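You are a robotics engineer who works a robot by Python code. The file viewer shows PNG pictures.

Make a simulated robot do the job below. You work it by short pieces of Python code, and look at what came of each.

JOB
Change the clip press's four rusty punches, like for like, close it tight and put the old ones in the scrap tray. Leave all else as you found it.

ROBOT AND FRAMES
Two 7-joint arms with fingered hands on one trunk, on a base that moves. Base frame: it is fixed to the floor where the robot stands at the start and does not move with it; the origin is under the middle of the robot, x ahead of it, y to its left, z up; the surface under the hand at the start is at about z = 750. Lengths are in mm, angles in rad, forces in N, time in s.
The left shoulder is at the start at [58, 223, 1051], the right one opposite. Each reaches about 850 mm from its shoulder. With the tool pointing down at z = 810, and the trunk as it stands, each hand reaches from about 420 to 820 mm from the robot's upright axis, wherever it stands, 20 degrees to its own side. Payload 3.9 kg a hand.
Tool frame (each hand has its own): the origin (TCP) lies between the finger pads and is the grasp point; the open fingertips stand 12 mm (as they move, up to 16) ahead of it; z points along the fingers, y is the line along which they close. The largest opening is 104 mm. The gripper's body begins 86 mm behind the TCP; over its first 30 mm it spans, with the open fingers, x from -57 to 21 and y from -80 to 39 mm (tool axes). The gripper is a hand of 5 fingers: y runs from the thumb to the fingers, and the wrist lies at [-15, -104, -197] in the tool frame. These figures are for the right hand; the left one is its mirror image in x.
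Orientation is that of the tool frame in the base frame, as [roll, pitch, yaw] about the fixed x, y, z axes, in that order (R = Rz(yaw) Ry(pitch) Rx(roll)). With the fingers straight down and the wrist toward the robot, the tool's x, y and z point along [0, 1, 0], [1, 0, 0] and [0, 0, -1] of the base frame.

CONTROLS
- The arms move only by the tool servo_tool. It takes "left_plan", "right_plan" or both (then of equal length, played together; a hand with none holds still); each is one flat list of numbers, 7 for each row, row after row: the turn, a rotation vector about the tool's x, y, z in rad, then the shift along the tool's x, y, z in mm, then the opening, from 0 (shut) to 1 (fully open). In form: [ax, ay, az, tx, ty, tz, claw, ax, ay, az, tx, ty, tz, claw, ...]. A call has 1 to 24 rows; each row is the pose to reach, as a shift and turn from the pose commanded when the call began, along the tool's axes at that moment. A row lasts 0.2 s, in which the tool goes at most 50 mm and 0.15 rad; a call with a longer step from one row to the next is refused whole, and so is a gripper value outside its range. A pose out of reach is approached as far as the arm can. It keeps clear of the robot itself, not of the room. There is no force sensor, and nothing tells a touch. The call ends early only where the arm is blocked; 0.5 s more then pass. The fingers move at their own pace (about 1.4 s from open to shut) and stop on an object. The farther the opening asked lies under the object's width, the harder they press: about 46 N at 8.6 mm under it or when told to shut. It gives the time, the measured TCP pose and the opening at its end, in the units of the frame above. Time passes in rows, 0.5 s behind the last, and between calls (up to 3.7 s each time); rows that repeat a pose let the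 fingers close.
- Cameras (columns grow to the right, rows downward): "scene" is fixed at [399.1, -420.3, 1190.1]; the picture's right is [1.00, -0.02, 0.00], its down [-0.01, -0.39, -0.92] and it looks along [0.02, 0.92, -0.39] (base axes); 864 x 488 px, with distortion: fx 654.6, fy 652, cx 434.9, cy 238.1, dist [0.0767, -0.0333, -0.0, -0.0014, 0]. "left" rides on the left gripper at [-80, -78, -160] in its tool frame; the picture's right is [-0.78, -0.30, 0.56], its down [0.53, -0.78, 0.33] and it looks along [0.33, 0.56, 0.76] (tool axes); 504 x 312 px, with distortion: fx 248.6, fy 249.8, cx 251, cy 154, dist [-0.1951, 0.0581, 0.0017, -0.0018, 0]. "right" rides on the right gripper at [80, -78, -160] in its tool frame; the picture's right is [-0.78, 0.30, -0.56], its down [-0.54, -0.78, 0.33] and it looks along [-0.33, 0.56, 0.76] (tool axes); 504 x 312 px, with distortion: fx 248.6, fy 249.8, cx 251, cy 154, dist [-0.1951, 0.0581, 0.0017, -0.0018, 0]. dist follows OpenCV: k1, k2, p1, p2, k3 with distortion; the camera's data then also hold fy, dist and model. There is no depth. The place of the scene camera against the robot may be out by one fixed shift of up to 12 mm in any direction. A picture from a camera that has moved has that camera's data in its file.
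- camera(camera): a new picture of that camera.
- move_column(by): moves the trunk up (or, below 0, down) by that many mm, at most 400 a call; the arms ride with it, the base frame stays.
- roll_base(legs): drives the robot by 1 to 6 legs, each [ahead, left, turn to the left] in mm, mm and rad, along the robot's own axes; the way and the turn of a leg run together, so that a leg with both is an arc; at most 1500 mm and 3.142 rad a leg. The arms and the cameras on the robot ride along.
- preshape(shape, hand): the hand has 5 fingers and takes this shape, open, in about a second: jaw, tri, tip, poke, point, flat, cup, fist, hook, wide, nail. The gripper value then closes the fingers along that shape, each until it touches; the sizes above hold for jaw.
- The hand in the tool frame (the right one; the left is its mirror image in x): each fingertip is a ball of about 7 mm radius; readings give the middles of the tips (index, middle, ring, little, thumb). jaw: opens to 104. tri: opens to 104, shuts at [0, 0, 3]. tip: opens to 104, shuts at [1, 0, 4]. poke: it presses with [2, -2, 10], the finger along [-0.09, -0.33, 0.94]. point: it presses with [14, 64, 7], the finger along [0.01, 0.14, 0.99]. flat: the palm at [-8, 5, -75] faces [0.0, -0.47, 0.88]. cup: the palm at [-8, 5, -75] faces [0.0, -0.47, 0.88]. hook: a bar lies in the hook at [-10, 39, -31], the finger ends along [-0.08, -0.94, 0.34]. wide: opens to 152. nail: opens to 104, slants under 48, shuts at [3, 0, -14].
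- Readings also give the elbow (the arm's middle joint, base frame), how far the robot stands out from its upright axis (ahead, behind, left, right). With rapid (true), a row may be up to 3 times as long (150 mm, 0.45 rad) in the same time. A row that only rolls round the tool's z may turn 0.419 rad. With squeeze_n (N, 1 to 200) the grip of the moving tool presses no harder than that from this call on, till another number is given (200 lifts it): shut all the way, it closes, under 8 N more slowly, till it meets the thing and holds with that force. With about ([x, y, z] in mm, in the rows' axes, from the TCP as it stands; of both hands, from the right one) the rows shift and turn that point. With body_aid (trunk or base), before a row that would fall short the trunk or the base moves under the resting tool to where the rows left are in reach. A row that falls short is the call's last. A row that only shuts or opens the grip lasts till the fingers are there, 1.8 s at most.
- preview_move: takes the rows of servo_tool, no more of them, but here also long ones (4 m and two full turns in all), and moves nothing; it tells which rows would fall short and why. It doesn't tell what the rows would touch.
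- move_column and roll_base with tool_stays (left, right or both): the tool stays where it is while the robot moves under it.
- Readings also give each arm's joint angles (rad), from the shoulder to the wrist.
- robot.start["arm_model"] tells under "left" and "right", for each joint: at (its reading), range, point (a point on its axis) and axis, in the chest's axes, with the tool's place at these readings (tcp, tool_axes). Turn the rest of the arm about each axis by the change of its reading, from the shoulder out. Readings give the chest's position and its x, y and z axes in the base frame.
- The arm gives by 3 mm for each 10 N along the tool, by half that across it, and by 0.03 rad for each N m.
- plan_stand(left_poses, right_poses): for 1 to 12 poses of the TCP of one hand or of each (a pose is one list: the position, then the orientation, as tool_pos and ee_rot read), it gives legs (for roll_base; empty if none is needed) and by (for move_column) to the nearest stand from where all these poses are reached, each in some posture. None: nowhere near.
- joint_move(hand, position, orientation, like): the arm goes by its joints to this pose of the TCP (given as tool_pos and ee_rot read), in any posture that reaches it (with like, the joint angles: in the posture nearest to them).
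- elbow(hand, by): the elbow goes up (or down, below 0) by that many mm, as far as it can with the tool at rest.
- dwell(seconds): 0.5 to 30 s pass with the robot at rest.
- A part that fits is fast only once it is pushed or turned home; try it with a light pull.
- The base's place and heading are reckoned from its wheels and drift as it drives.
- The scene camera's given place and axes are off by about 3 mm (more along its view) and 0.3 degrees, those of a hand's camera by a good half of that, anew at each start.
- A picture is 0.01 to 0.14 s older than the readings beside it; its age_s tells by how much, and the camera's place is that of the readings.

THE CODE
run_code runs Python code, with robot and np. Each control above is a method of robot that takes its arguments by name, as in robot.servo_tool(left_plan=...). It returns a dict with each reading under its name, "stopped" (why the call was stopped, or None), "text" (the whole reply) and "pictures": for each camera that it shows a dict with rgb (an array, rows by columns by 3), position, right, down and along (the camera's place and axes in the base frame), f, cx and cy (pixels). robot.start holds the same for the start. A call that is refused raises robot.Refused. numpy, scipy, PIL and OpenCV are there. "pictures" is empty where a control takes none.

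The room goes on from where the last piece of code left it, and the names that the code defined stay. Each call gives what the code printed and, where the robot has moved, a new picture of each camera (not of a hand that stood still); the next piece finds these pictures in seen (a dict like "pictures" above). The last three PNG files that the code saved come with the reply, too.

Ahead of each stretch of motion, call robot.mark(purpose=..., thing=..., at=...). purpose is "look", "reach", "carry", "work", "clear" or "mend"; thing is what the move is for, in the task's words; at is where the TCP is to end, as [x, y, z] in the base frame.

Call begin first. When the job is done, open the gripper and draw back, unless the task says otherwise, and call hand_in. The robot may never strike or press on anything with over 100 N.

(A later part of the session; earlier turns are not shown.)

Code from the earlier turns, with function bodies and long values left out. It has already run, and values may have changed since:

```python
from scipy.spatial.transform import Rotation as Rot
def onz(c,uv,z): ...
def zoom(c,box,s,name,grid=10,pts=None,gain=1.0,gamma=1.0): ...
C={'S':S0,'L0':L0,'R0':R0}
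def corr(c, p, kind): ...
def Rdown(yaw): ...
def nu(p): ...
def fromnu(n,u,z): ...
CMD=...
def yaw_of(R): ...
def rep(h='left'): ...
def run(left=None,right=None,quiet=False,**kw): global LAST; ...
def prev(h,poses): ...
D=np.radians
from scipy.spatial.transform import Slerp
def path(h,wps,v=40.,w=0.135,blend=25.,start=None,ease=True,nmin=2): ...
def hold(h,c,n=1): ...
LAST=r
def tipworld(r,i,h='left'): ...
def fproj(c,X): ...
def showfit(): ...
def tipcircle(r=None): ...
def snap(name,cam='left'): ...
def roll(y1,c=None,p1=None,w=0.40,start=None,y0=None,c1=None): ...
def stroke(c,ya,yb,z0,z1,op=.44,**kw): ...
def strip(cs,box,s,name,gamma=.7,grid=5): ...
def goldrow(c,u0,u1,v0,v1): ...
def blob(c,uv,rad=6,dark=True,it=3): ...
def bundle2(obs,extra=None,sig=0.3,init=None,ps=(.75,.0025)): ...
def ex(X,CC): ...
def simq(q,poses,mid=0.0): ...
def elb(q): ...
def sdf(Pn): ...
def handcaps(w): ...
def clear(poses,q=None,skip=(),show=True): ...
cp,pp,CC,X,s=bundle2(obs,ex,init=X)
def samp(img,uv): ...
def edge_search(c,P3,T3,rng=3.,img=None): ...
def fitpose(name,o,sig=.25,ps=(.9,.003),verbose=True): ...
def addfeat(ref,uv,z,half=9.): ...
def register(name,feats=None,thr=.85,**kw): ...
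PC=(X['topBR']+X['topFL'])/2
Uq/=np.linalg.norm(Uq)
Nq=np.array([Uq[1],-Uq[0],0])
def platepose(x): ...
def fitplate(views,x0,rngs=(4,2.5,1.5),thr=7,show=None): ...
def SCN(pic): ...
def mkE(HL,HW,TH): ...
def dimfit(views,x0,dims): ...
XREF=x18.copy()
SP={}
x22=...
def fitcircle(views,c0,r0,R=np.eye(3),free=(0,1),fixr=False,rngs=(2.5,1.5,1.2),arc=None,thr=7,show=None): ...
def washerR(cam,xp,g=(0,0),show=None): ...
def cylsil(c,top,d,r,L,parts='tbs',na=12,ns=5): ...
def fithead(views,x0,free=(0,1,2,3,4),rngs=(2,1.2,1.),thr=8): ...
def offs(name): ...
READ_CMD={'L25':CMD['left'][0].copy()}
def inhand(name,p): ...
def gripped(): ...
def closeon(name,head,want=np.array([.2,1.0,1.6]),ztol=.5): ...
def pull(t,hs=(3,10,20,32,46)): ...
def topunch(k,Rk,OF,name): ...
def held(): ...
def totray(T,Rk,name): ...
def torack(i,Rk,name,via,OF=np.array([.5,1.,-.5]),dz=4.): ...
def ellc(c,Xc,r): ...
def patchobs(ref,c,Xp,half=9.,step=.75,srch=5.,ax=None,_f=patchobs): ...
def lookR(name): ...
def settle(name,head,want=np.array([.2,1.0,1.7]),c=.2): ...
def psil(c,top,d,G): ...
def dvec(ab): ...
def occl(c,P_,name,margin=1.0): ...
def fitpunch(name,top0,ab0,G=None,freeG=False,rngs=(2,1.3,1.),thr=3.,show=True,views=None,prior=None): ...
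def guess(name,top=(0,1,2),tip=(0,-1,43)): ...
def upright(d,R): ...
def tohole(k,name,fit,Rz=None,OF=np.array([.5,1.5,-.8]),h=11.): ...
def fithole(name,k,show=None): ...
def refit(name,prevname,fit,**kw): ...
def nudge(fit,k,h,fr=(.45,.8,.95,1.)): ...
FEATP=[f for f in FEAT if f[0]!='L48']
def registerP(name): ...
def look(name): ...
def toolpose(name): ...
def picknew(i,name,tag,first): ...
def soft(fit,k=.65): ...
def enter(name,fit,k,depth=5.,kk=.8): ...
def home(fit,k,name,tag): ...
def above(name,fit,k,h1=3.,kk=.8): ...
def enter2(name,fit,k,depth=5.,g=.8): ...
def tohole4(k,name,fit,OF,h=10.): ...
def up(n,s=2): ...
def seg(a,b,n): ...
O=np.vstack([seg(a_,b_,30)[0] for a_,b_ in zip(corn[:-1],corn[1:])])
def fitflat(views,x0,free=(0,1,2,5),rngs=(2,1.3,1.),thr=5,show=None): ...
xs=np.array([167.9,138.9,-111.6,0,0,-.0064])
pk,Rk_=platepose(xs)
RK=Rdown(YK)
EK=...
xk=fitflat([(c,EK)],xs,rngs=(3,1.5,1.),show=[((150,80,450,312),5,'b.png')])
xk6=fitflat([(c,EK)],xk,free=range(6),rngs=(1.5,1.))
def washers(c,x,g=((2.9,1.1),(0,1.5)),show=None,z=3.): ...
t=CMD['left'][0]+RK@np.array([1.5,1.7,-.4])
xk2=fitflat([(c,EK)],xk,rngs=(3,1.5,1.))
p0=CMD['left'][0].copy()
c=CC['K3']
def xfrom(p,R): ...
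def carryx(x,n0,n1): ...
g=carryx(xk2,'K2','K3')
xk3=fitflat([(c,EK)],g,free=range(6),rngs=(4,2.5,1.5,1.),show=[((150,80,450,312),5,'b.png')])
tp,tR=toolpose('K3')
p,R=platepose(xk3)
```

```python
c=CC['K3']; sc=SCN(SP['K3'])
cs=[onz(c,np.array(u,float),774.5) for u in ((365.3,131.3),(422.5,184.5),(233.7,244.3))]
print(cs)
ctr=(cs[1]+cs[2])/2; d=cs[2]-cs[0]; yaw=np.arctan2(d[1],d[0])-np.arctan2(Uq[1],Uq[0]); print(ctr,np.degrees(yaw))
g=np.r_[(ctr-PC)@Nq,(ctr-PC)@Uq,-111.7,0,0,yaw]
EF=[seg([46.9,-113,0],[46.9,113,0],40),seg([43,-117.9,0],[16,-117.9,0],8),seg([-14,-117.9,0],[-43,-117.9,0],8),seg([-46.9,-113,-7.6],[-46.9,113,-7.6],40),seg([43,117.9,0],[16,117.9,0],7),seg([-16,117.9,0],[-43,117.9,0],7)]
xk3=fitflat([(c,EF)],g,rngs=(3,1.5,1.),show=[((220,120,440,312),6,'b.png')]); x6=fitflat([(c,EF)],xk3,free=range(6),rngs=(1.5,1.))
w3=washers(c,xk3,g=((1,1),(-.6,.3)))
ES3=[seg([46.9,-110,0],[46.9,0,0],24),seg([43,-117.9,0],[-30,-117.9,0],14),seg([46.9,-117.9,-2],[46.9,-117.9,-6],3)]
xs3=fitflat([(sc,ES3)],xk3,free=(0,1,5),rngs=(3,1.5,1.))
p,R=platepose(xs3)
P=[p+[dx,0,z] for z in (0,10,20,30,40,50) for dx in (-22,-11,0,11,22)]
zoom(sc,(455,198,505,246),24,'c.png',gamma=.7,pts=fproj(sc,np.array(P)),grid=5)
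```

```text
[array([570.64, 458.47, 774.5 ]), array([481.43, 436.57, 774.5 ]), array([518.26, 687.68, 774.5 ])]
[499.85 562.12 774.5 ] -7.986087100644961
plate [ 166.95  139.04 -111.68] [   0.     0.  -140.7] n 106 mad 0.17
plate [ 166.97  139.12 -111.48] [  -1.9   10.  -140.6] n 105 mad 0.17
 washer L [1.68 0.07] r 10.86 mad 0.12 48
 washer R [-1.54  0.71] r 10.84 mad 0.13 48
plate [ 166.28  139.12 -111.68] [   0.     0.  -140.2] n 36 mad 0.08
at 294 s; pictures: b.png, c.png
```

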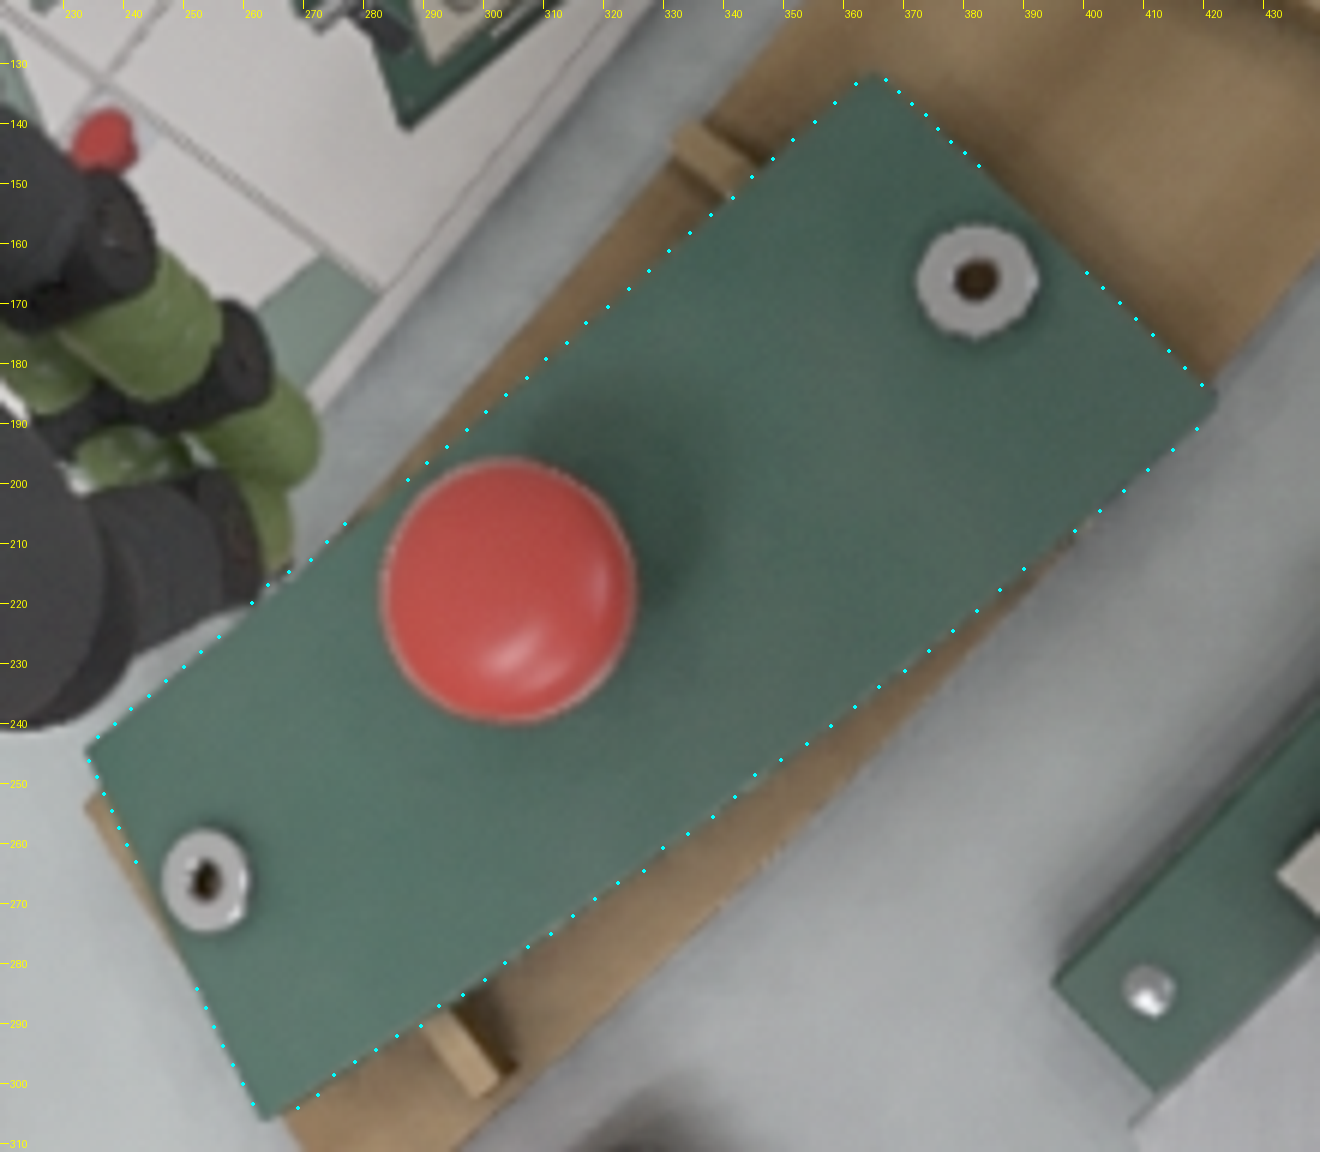

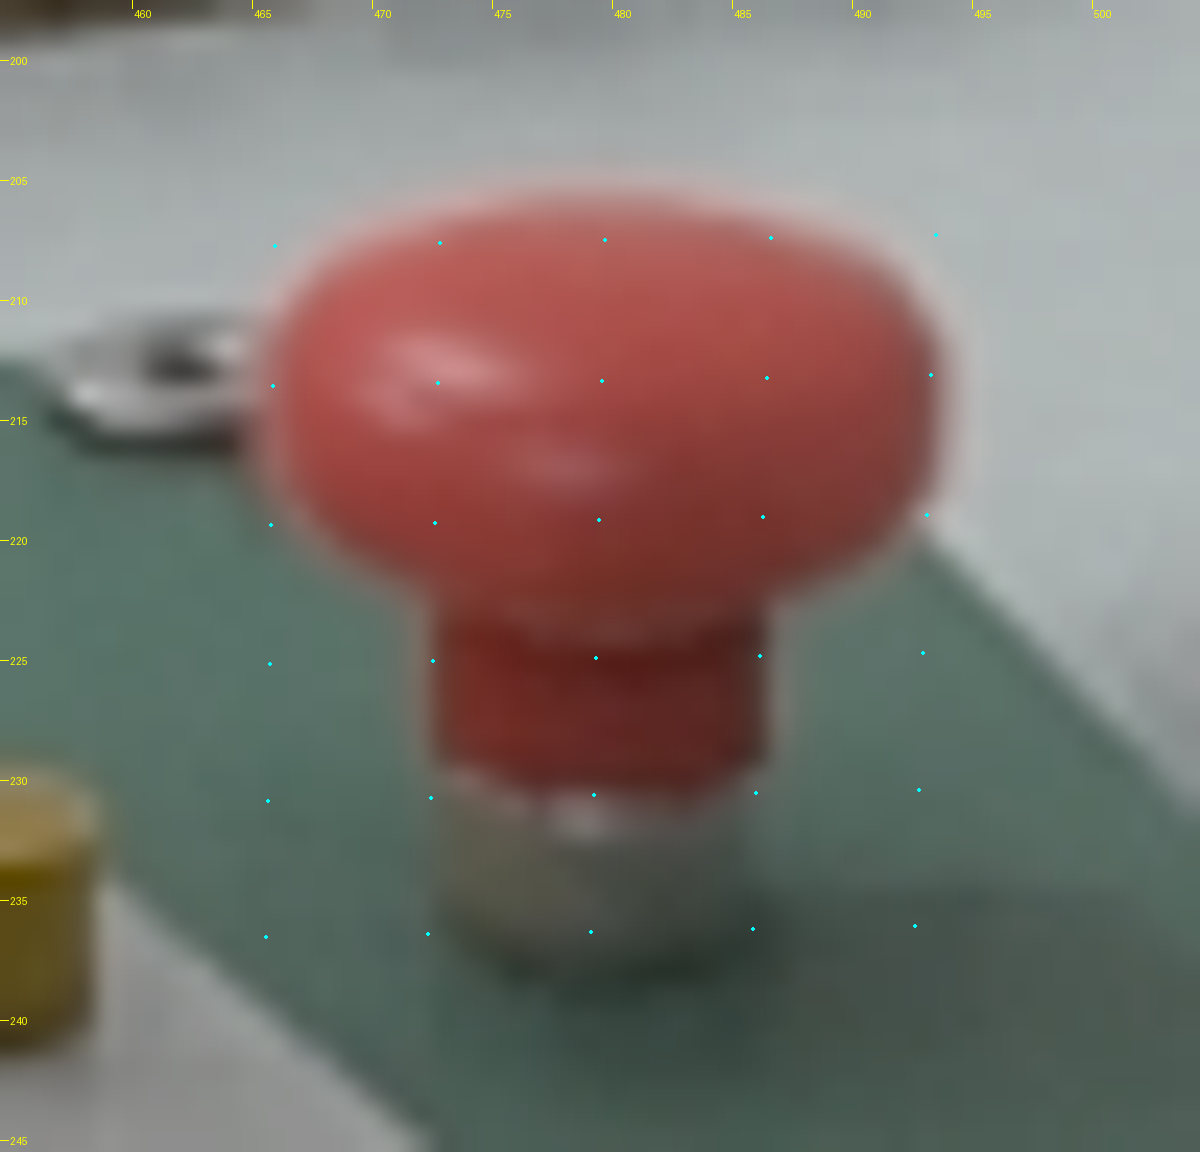

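```python
xk3f=np.array([166.7,139.1,-111.7,0,0,-.1405]); pk,_=platepose(xk3f)
RK2=Rdown(D(92)-.1405)
tK=pk+[-.3,-1.2,33.6+2.0]
robot.mark(purpose='mend',thing='top plate, by its knob',at=tK.round(1).tolist())
p0=CMD['left'][0].copy(); sl=Slerp([0,1],Rot.from_matrix([RK,RK2])); H=p0[2]-tK[2]
ps=[(np.r_[p0[:2]+(tK-p0)[:2]*min(1,f*2),p0[2]-H*f],sl(min(1,f*1.8)).as_matrix(),.62) for f in (.03,.10,.22,.38,.55,.72,.86,.95,1.,1.)]
clear(ps,skip=('knob','tplate'))
run(left=ps); snap('K4'); CC['K4']=corr(C['K4'],cp['left'],0); c=CC['K4']
xk4=fitflat([(c,EK)],xk3f,rngs=(4,2.5,1.5,1.),show=[((150,80,450,312),5,'b.png')]); washers(c,xk4,g=((1.7,0),(-1.5,.7)))
tp,tR=toolpose('K4'); p,R=platepose(xk4); print('plate centre in tool',tR.T@(p-tp),tp-CMD['left'][0])
```

```text
rows 10 q_end [-0.52  1.71  0.43  1.44  1.88 -0.69 -0.27] elbow [ 105.  547. 1080.] max ik err 0.0 [(('thumb', 'tray'), 56, 8), (('cam', 'studL'), 57, 8), (('thumb2', 'plates'), 66, 7), (('thumb', 'plates'), 72, 7), (('thumb2', 'tray'), 75, 8)]
left t 296.1 pos [499.2 563.7 809. ] err [ 0.36  1.9  -1.07] roterr(mrad) [-7.  2.  1.] yaw 84.0 w 63.9 stop None
plate [ 167.95  138.81 -112.03] [   0.     0.  -139.7] n 71 mad 0.10
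 washer L [ 2.3  -0.06] r 10.90 mad 0.06 48
 washer R [-1.16  0.47] r 10.81 mad 0.08 48
plate centre in tool [ 1.33  0.62 35.43] [ 0.92  0.18 -0.5 ]
at 296 s; pictures: scene, left, b.png
```

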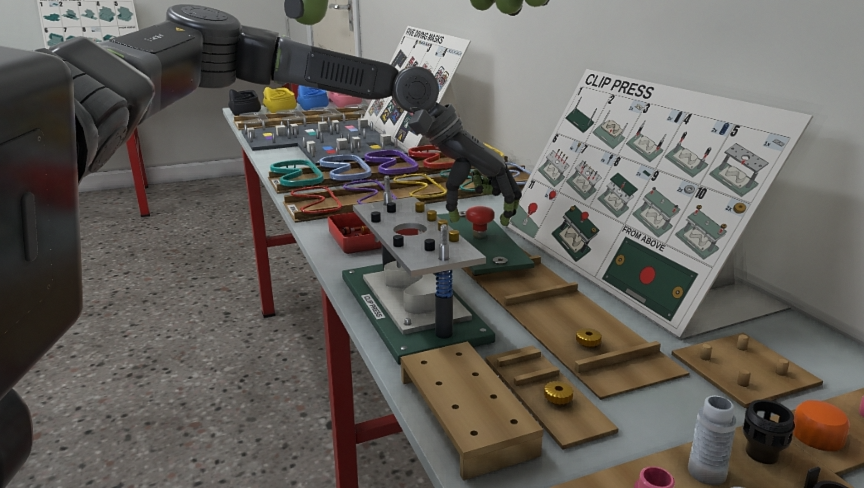

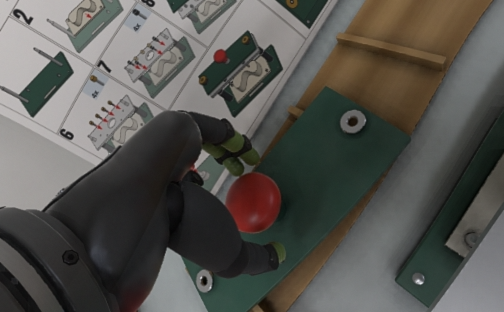

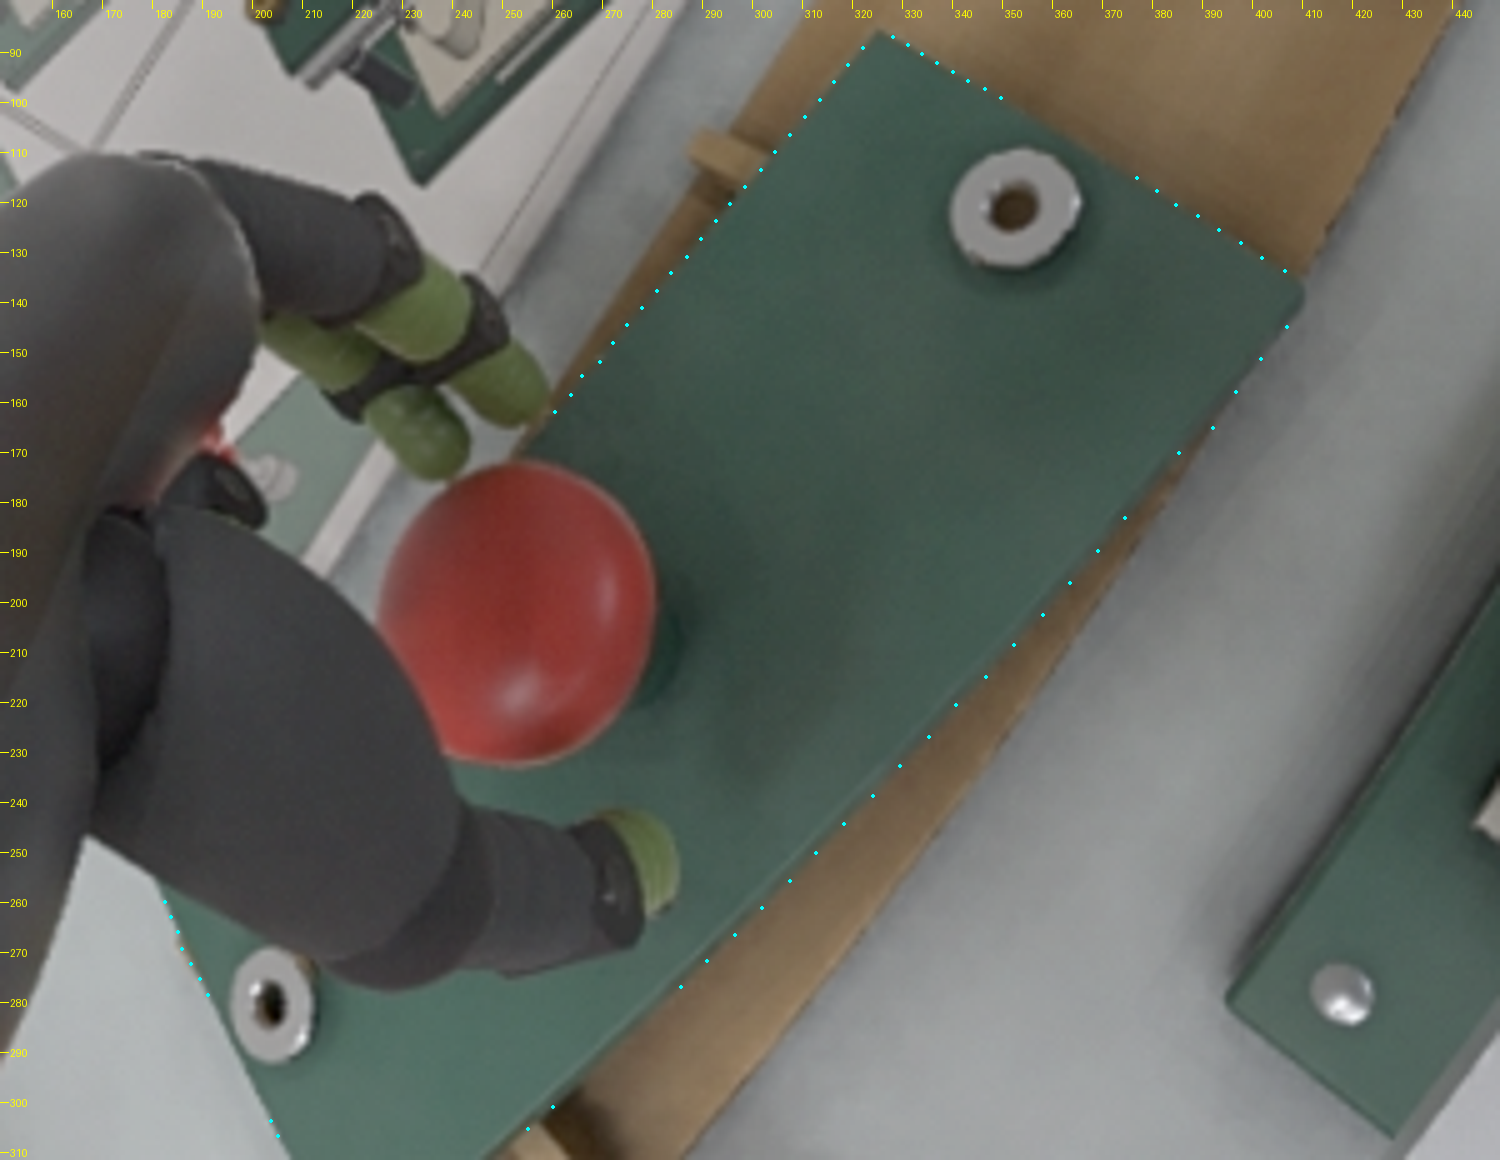

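```python
t=CMD['left'][0]+RK2@np.array([1.3,1.1,1.9])
run(left=[(t,RK2,.62),(t,RK2,0.)],squeeze_n=35); print(LAST['left_fingertips'])
snap('K5'); CC['K5']=corr(C['K5'],cp['left'],0); c=CC['K5']
xk5=fitflat([(c,EK)],xk4,free=range(6),rngs=(3,1.5,1.)); tp,tR=toolpose('K5'); p,R=platepose(xk5); print('plate centre in tool',tR.T@(p-tp),tp-CMD['left'][0])
robot.mark(purpose='carry',thing='top plate with its washers',at=[392.4,372.9,921.])
run(left=[(t+[0,0,d],RK2,0.) for d in (1.5,4,8,12,14)]); print(LAST['left_fingertips'])
snap('K6'); CC['K6']=corr(C['K6'],cp['left'],0); c=CC['K6']; SP['K6']=robot.camera(camera='scene')['pictures']['scene']
xk6=fitflat([(c,EK)],carryx(xk5,'K5','K6'),free=range(6),rngs=(5,3,1.5,1.),show=[((150,80,450,312),5,'b.png')]); washers(c,xk6,g=((2,0),(-1.3,.6)))
tp,tR=toolpose('K6'); p,R=platepose(xk6); print('plate centre in tool',tR.T@(p-tp),tp-CMD['left'][0])
```

```text
left t 298.6 pos [500.3 563.5 808.3] err [0.23 0.53 0.13] roterr(mrad) [-5.  2.  1.] yaw 84.0 w 25.7 stop None
[[-9.7, 16.7, 2.2], [8.4, 14.1, 1.8], [24.9, -7.0, -63.6], [35.6, -6.9, -68.4], [0.4, -16.4, 0.6]]
plate [165.65 133.76 -96.08] [ -19.7  166.3 -227.3] n 62 mad 0.06
plate centre in tool [-5.56 -1.06 18.25] [1.67 0.1  0.15]
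left t 301.1 pos [500.  563.2 820.9] err [-0.07  0.23 -1.27] roterr(mrad) [-5.  2. -1.] yaw 83.9 w 25.0 stop None
[[-9.4, 17.1, 1.8], [8.4, 14.1, 1.8], [24.5, -5.6, -66.2], [36.9, -6.1, -70.8], [0.4, -16.4, 0.6]]
plate [165.65 137.84 -84.93] [ -41.8  168.  -254.2] n 74 mad 0.05
 washer L [4.25 1.01] r 11.59 mad 0.41 33
 washer R [0.53 0.54] r 10.96 mad 0.17 48
plate centre in tool [-3.15 -1.54 20.09] [ 0.46  1.47 -0.85]
at 301 s; pictures: scene, left, b.png
```

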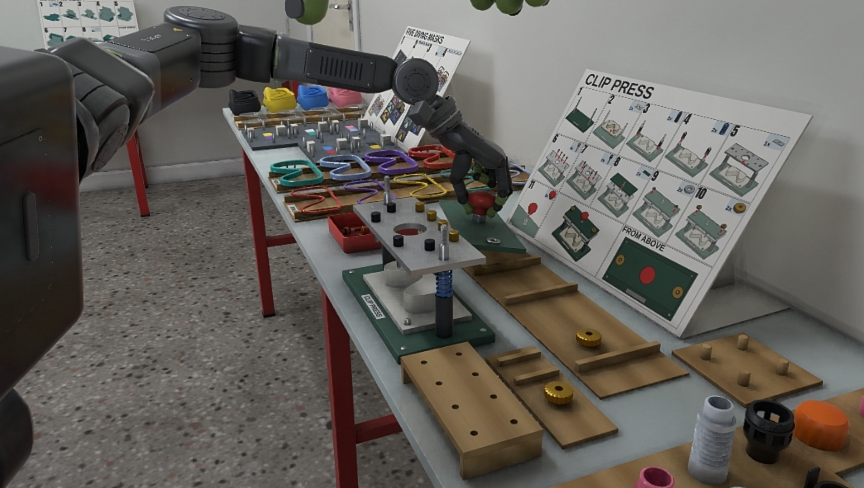

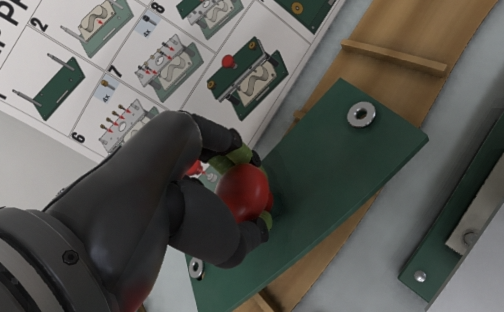

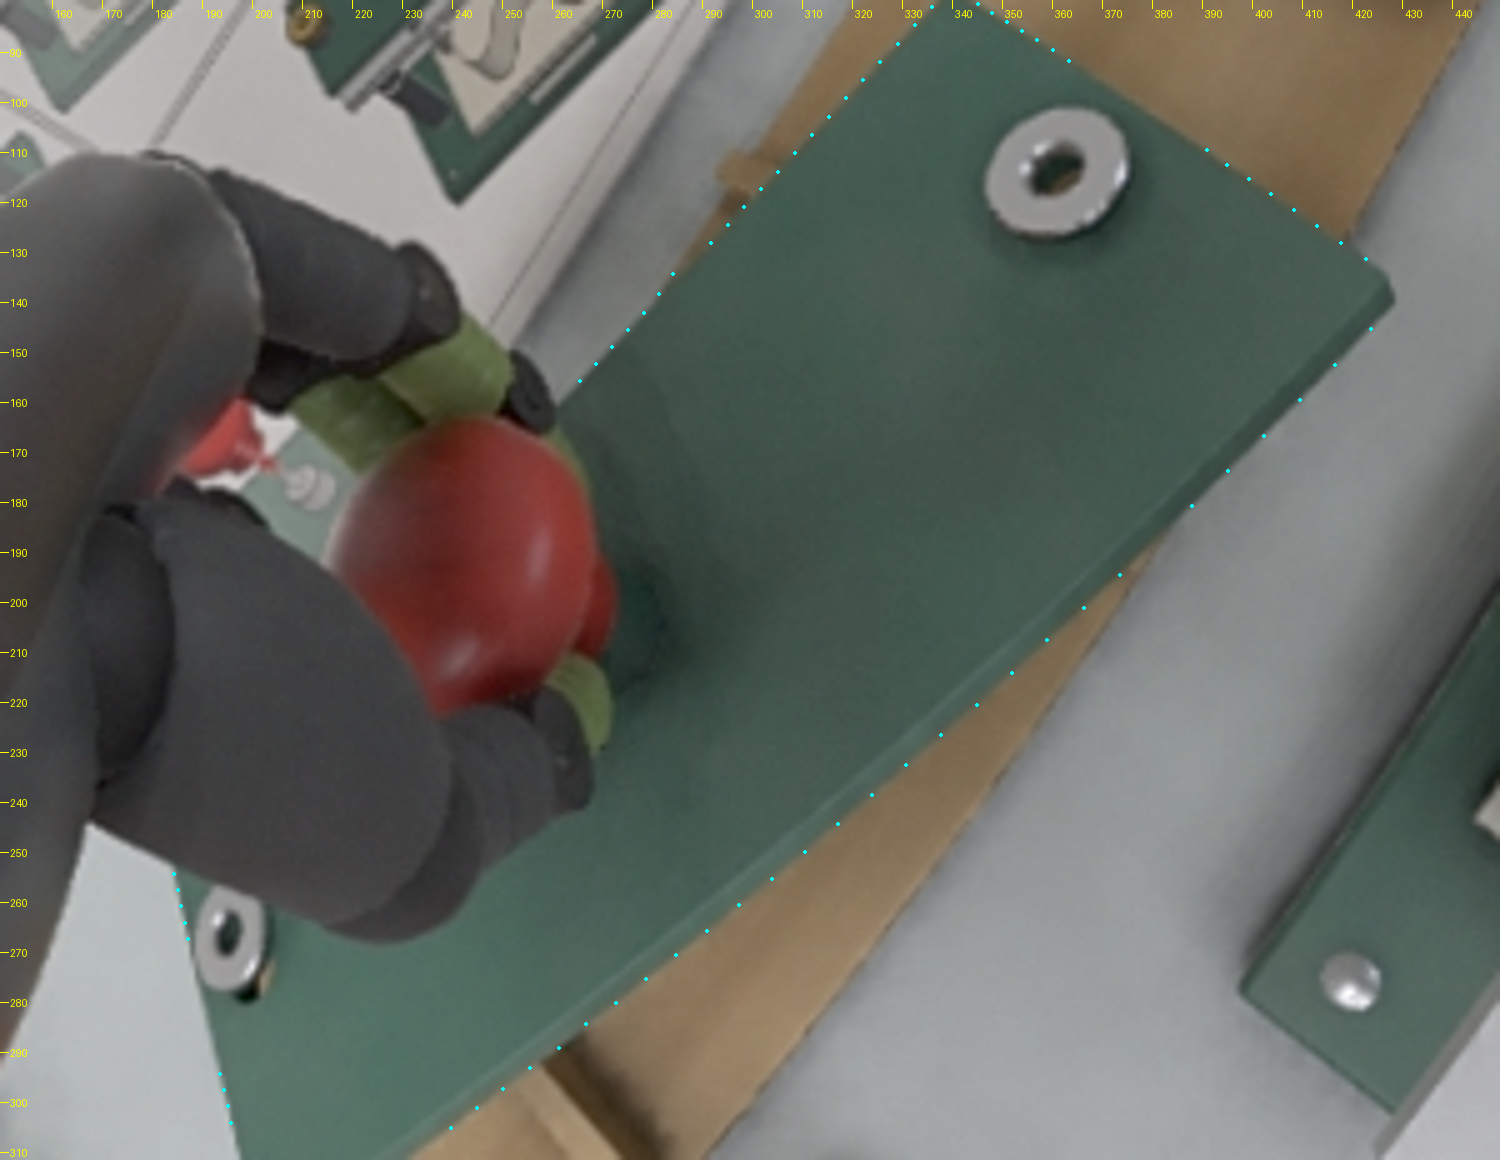

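```python
c=CC['K6']; p,R=platepose(xk6)
def onplane(c,uv,p,R,z=0.):
    from scipy.optimize import least_squares as ls
    s=ls(lambda y: fproj(c,p+R@np.r_[y,z])[0]-np.array(uv,float),[0,0]); return s.x
g=onplane(c,(195,266.5),p,R,3.); print(g)
g5=None
washers(c,xk6,g=(g-[0,102.2],(.5,.5)),show=['wl.png','wr.png'])
p5,R5=platepose(xk5); washers(CC['K5'],xk5,g=(g-[0,102.2],(.5,.5)))
th=np.linspace(0,2*np.pi,30); H_=np.vstack([p+np.c_[7*np.cos(th),s*102.2+7*np.sin(th),0*th]@R.T for s in (1,-1)])
zoom(c,(175,245,220,295),20,'wl.png',pts=fproj(c,H_),gamma=.7,grid=5)
zoom(SCN(SP['K6']),(425,150,545,275),9,'c.png',gamma=.7)
```

```text
[  7.51 102.67]
 washer L [6.77 1.37] r 11.61 mad 0.16 32
 washer R [0.72 0.49] r 10.98 mad 0.17 48
 washer L [6.68 0.52] r 10.80 mad 0.17 44
 washer R [1.32 0.46] r 11.88 mad 0.44 17
at 301 s; pictures: wr.png, wl.png, c.png
```

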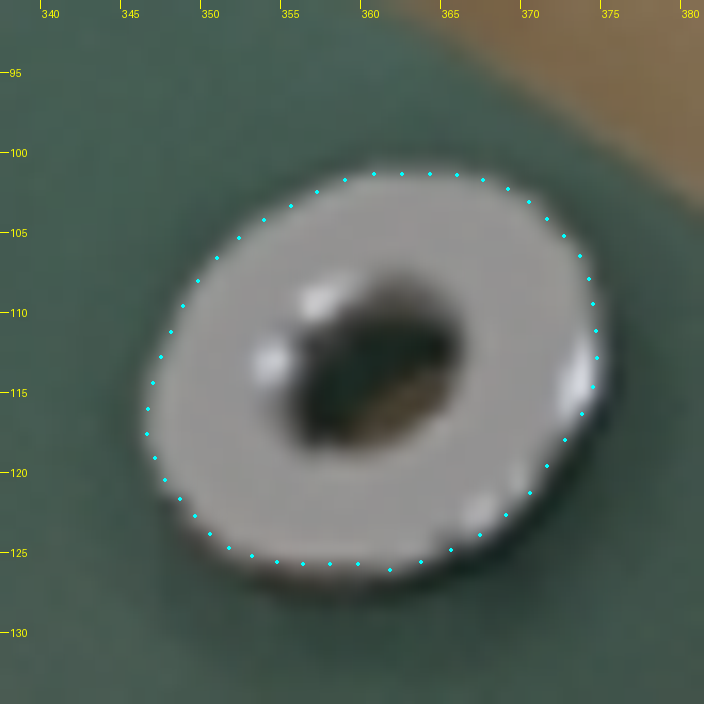

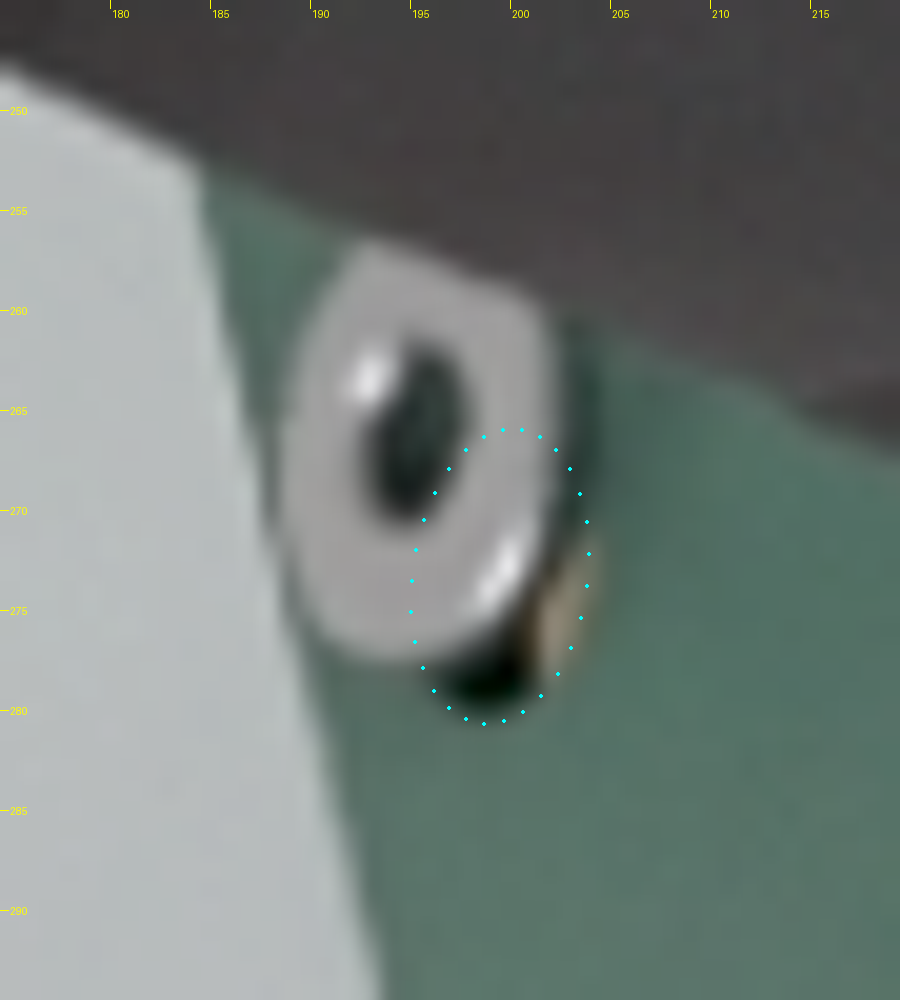

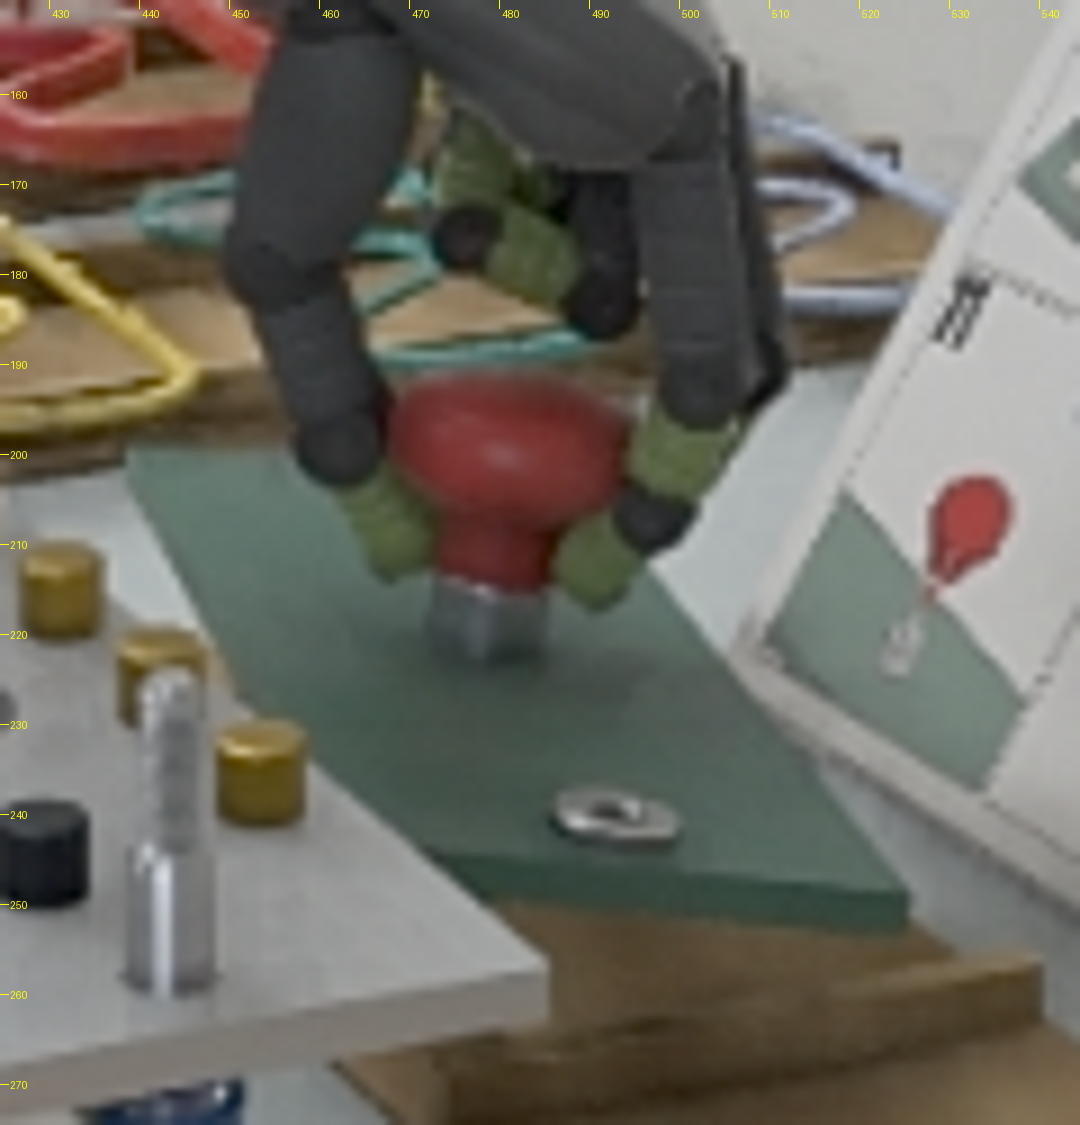

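```python
Bq=np.c_[Nq,Uq,[0,0,1.]]
def handfor(xnow,xgoal):
    """command that takes the held plate from measured pose xnow to xgoal"""
    p,R=platepose(xnow); pg,Rg=platepose(xgoal); M=Rg@R.T; pc,Rc=CMD['left']; return pg+M@(pc-p),M@Rc
g1=np.array([162.,134.,5.,0,0,0]); g2=np.array([135.,112.,48.,0,0,0]); g3=np.array([10,8,50.,0,0,0]); g4=np.r_[XREF[:2],38.,0,0,0]
hs=[handfor(xk6,g) for g in (g1,g2,g3,g4,np.r_[XREF[:3],0,0,0])]
ps=path('left',[(CMD['left'][0]+[0,0,10],None,0)]+[(p,R,0.) for p,R in hs],v=22,w=.06,blend=25)
clear(ps,skip=('knob','tplate')); print(len(ps)); print(prev('left',ps[::2]+[ps[-1]]))
print(hs[-1])
```

```text
rows 20 q_end [-0.16  1.34  0.61  2.48  0.98 -1.48  0.84] elbow [ 53. 545. 986.] max ik err 0.0 [(('index', 'plates'), 37, 19), (('thumb', 'plates'), 37, 19), (('index2', 'plates'), 59, 19), (('mid', 'plates'), 60, 19), (('thumb2', 'plates'), 64, 19)]
20
every row is in reach
left fingertips at the last pose, as now bent (base frame): [[410.0, 369.0, 906.0], [404.0, 385.0, 908.0], [374.0, 391.0, 973.0], [371.0, 403.0, 979.0], [376.0, 373.0, 904.0]]
(array([391.43, 373.79, 907.56]), array([[-0.15,  0.98,  0.13],
       [ 0.98,  0.14,  0.12],
       [ 0.1 ,  0.14, -0.99]]))
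at 301 s; pictures: scene
```

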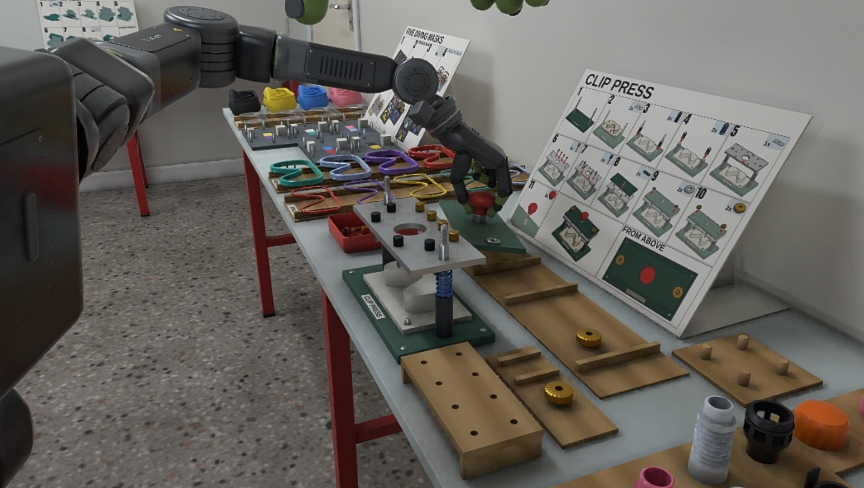

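```python
ps=path('left',[(CMD['left'][0]+[0,0,8],None,0),(hs[0][0],hs[0][1],0.)],v=18,w=.05,blend=10); print(len(ps))
run(left=ps); print(LAST['left_fingertips'])
snap('K7'); CC['K7']=corr(C['K7'],cp['left'],0); c=CC['K7']; SP['K7']=robot.camera(camera='scene')['pictures']['scene']
g=carryx(xk6,'K6','K7'); print(g[:3],g[3:]*1000)
xk7=fitflat([(c,EK)],g,free=range(6),rngs=(5,3,1.5,1.),show=[((150,60,450,312),5,'b.png')]); washers(c,xk7,g=((6.7,.5),(.7,.5)))
tp,tR=toolpose('K7'); p,R=platepose(xk7); print('plate centre in tool',tR.T@(p-tp),tp-CMD['left'][0])
```

```text
9
left t 303.3 pos [495.2 559.1 911.4] err [ 0.29  3.13 -0.73] roterr(mrad) [1. 1. 0.] yaw 98.9 w 25.0 stop None
[[-9.4, 17.1, 1.8], [10.4, 13.2, 1.6], [25.2, -4.0, -64.7], [36.9, -6.1, -70.8], [-1.6, -16.3, 0.3]]
[161.1  133.26   5.64] [ 1.2  -2.9  -0.77]
plate [160.98 133.18   5.67] [-6.3 -5.5 28.1] n 76 mad 0.08
 washer L [7.3  0.14] r 11.00 mad 0.15 48
 washer R [0.7  0.54] r 11.01 mad 0.15 48
plate centre in tool [-3.26 -1.63 20.03] [-0.46  0.58 -0.01]
at 304 s; pictures: scene, left, b.png
```

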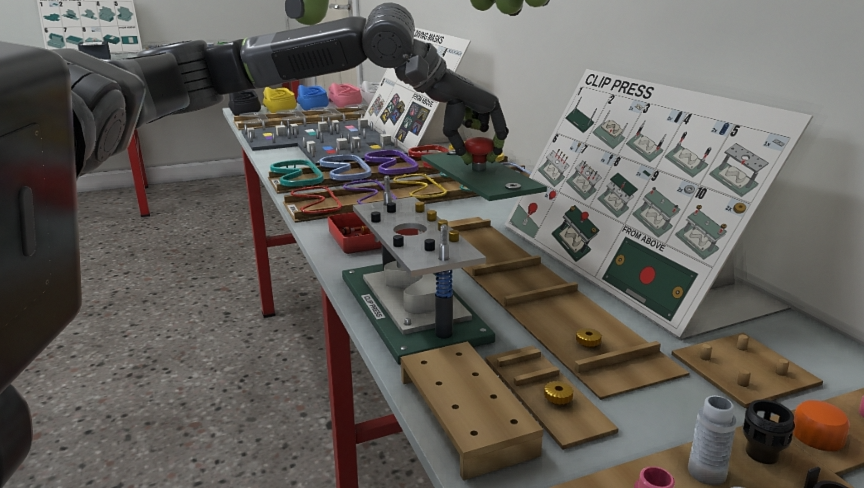

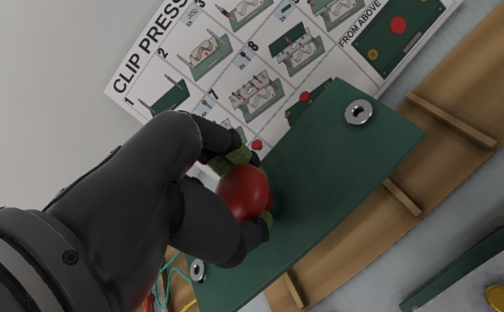

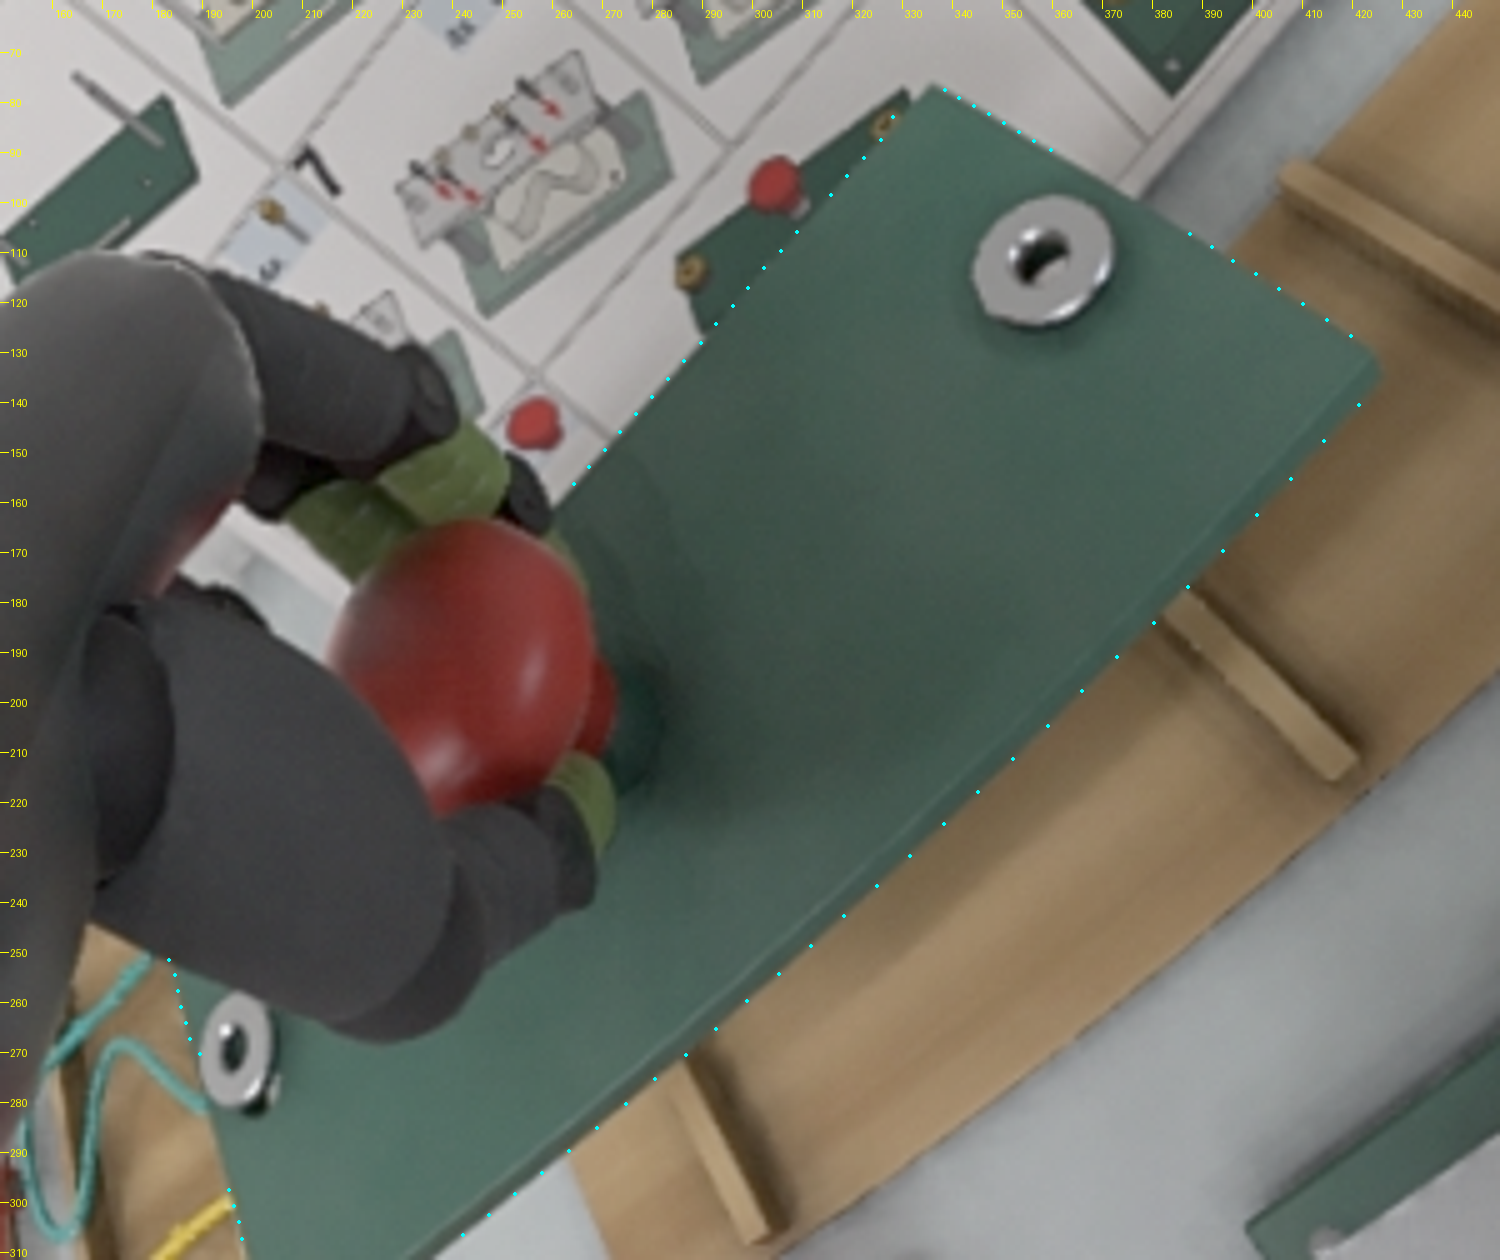

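```python
STL=np.array([356.6,470.0,908.4]); STR=np.array([429.4,279.0,908.4])
def studs(x):
    p,R=platepose(x); o=[R.T@(s-p)-[0,sg*102.2,0] for s,sg in((STL,1),(STR,-1))]; print(' stud tips in plate (n,u,above top): L',o[0].round(2),'R',o[1].round(2)); return o
g2=np.array([140.,116.,46.,0,0,0]); g3=np.array([12,10,48.,0.01,0,0]); g4=np.array([-.95,.35,38.5,.012,0,.001])
hs=[handfor(xk7,g) for g in (g2,g3,g4)]
ps=path('left',[(p-[.3,1.0,0],R,0.) for p,R in hs],v=20,w=.05,blend=25); ps+=[ps[-1]]*2
print(len(ps),[nu(p).round(0).tolist() for p,_,_ in ps]); clear(ps,skip=('knob','tplate'))
run(left=ps); print(LAST['left_fingertips'])
FEATK=[f for f in FEATP if not(f[0]=='L18' and abs(f[1][0]-585)<2)]
def lookK(name):
    snap(name); READ_CMD[name]=CMD['left'][0].copy(); register(name,FEATK,thr=.88); SP[name]=robot.camera(camera='scene')['pictures']['scene']; print('  offset from command',offs(name)); return CC[name],SCN(SP[name])
c,sc=lookK('K8'); g=carryx(xk7,'K7','K8'); print(g[:3],g[3:]*1000)
xk8=fitflat([(c,EK)],g,free=range(6),rngs=(5,3,1.5,1.),show=[((150,60,450,312),5,'b.png')]); washers(c,xk8,g=((7.3,.1),(.7,.5))); studs(xk8)
zoom(sc,(335,140,505,290),8,'c.png',gamma=.7,pts=fproj(sc,platepose(xk8)[0]+O@platepose(xk8)[1].T))
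```

```text
16 [[658.0, 336.0, 920.0], [650.0, 330.0, 935.0], [640.0, 321.0, 947.0], [626.0, 310.0, 953.0], [612.0, 298.0, 953.0], [598.0, 287.0, 953.0], [583.0, 275.0, 953.0], [569.0, 263.0, 954.0], [555.0, 251.0, 954.0], [541.0, 240.0, 954.0], [526.0, 228.0, 954.0], [512.0, 216.0, 953.0], [503.0, 209.0, 948.0], [499.0, 207.0, 945.0], [499.0, 207.0, 945.0], [499.0, 207.0, 945.0]]
rows 16 q_end [-0.19  1.45  0.77  2.44  1.13 -1.5   0.83] elbow [  61.  550. 1020.] max ik err 0.0 [(('thumb', 'studL'), 62, 7), (('index', 'plates'), 74, 13), (('thumb', 'plates'), 75, 13), (('thumb2', 'studL'), 80, 6), (('index', 'studR'), 83, 13)]
left t 307.1 pos [390.6 374.2 943.9] err [-0.24  1.29 -1.08] roterr(mrad) [-3. -1.  1.] yaw 97.4 w 24.1 stop None
[[-9.5, 16.0, 1.8], [8.9, 13.5, 2.3], [25.2, -4.0, -64.7], [36.9, -6.1, -70.8], [0.4, -16.5, -0.1]]
K8 n 14 median px 0.25 max 0.91 tool [389.74 374.26 943.74]
  offset from command [-1.1   1.35 -1.24]
[-1.94  0.51 37.25] [14.01  0.31  2.28]
plate [-2.48  0.76 37.82] [  9.   13.8 -19.9] n 76 mad 0.06
 washer L [7.6  0.16] r 10.93 mad 0.16 38
 washer R [0.55 0.51] r 11.00 mad 0.11 48
 stud tips in plate (n,u,above top): L [  1.05  -0.12 -16.48] R [  5.12  -0.07 -14.61]
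at 307 s; pictures: scene, left, b.png, c.png
```

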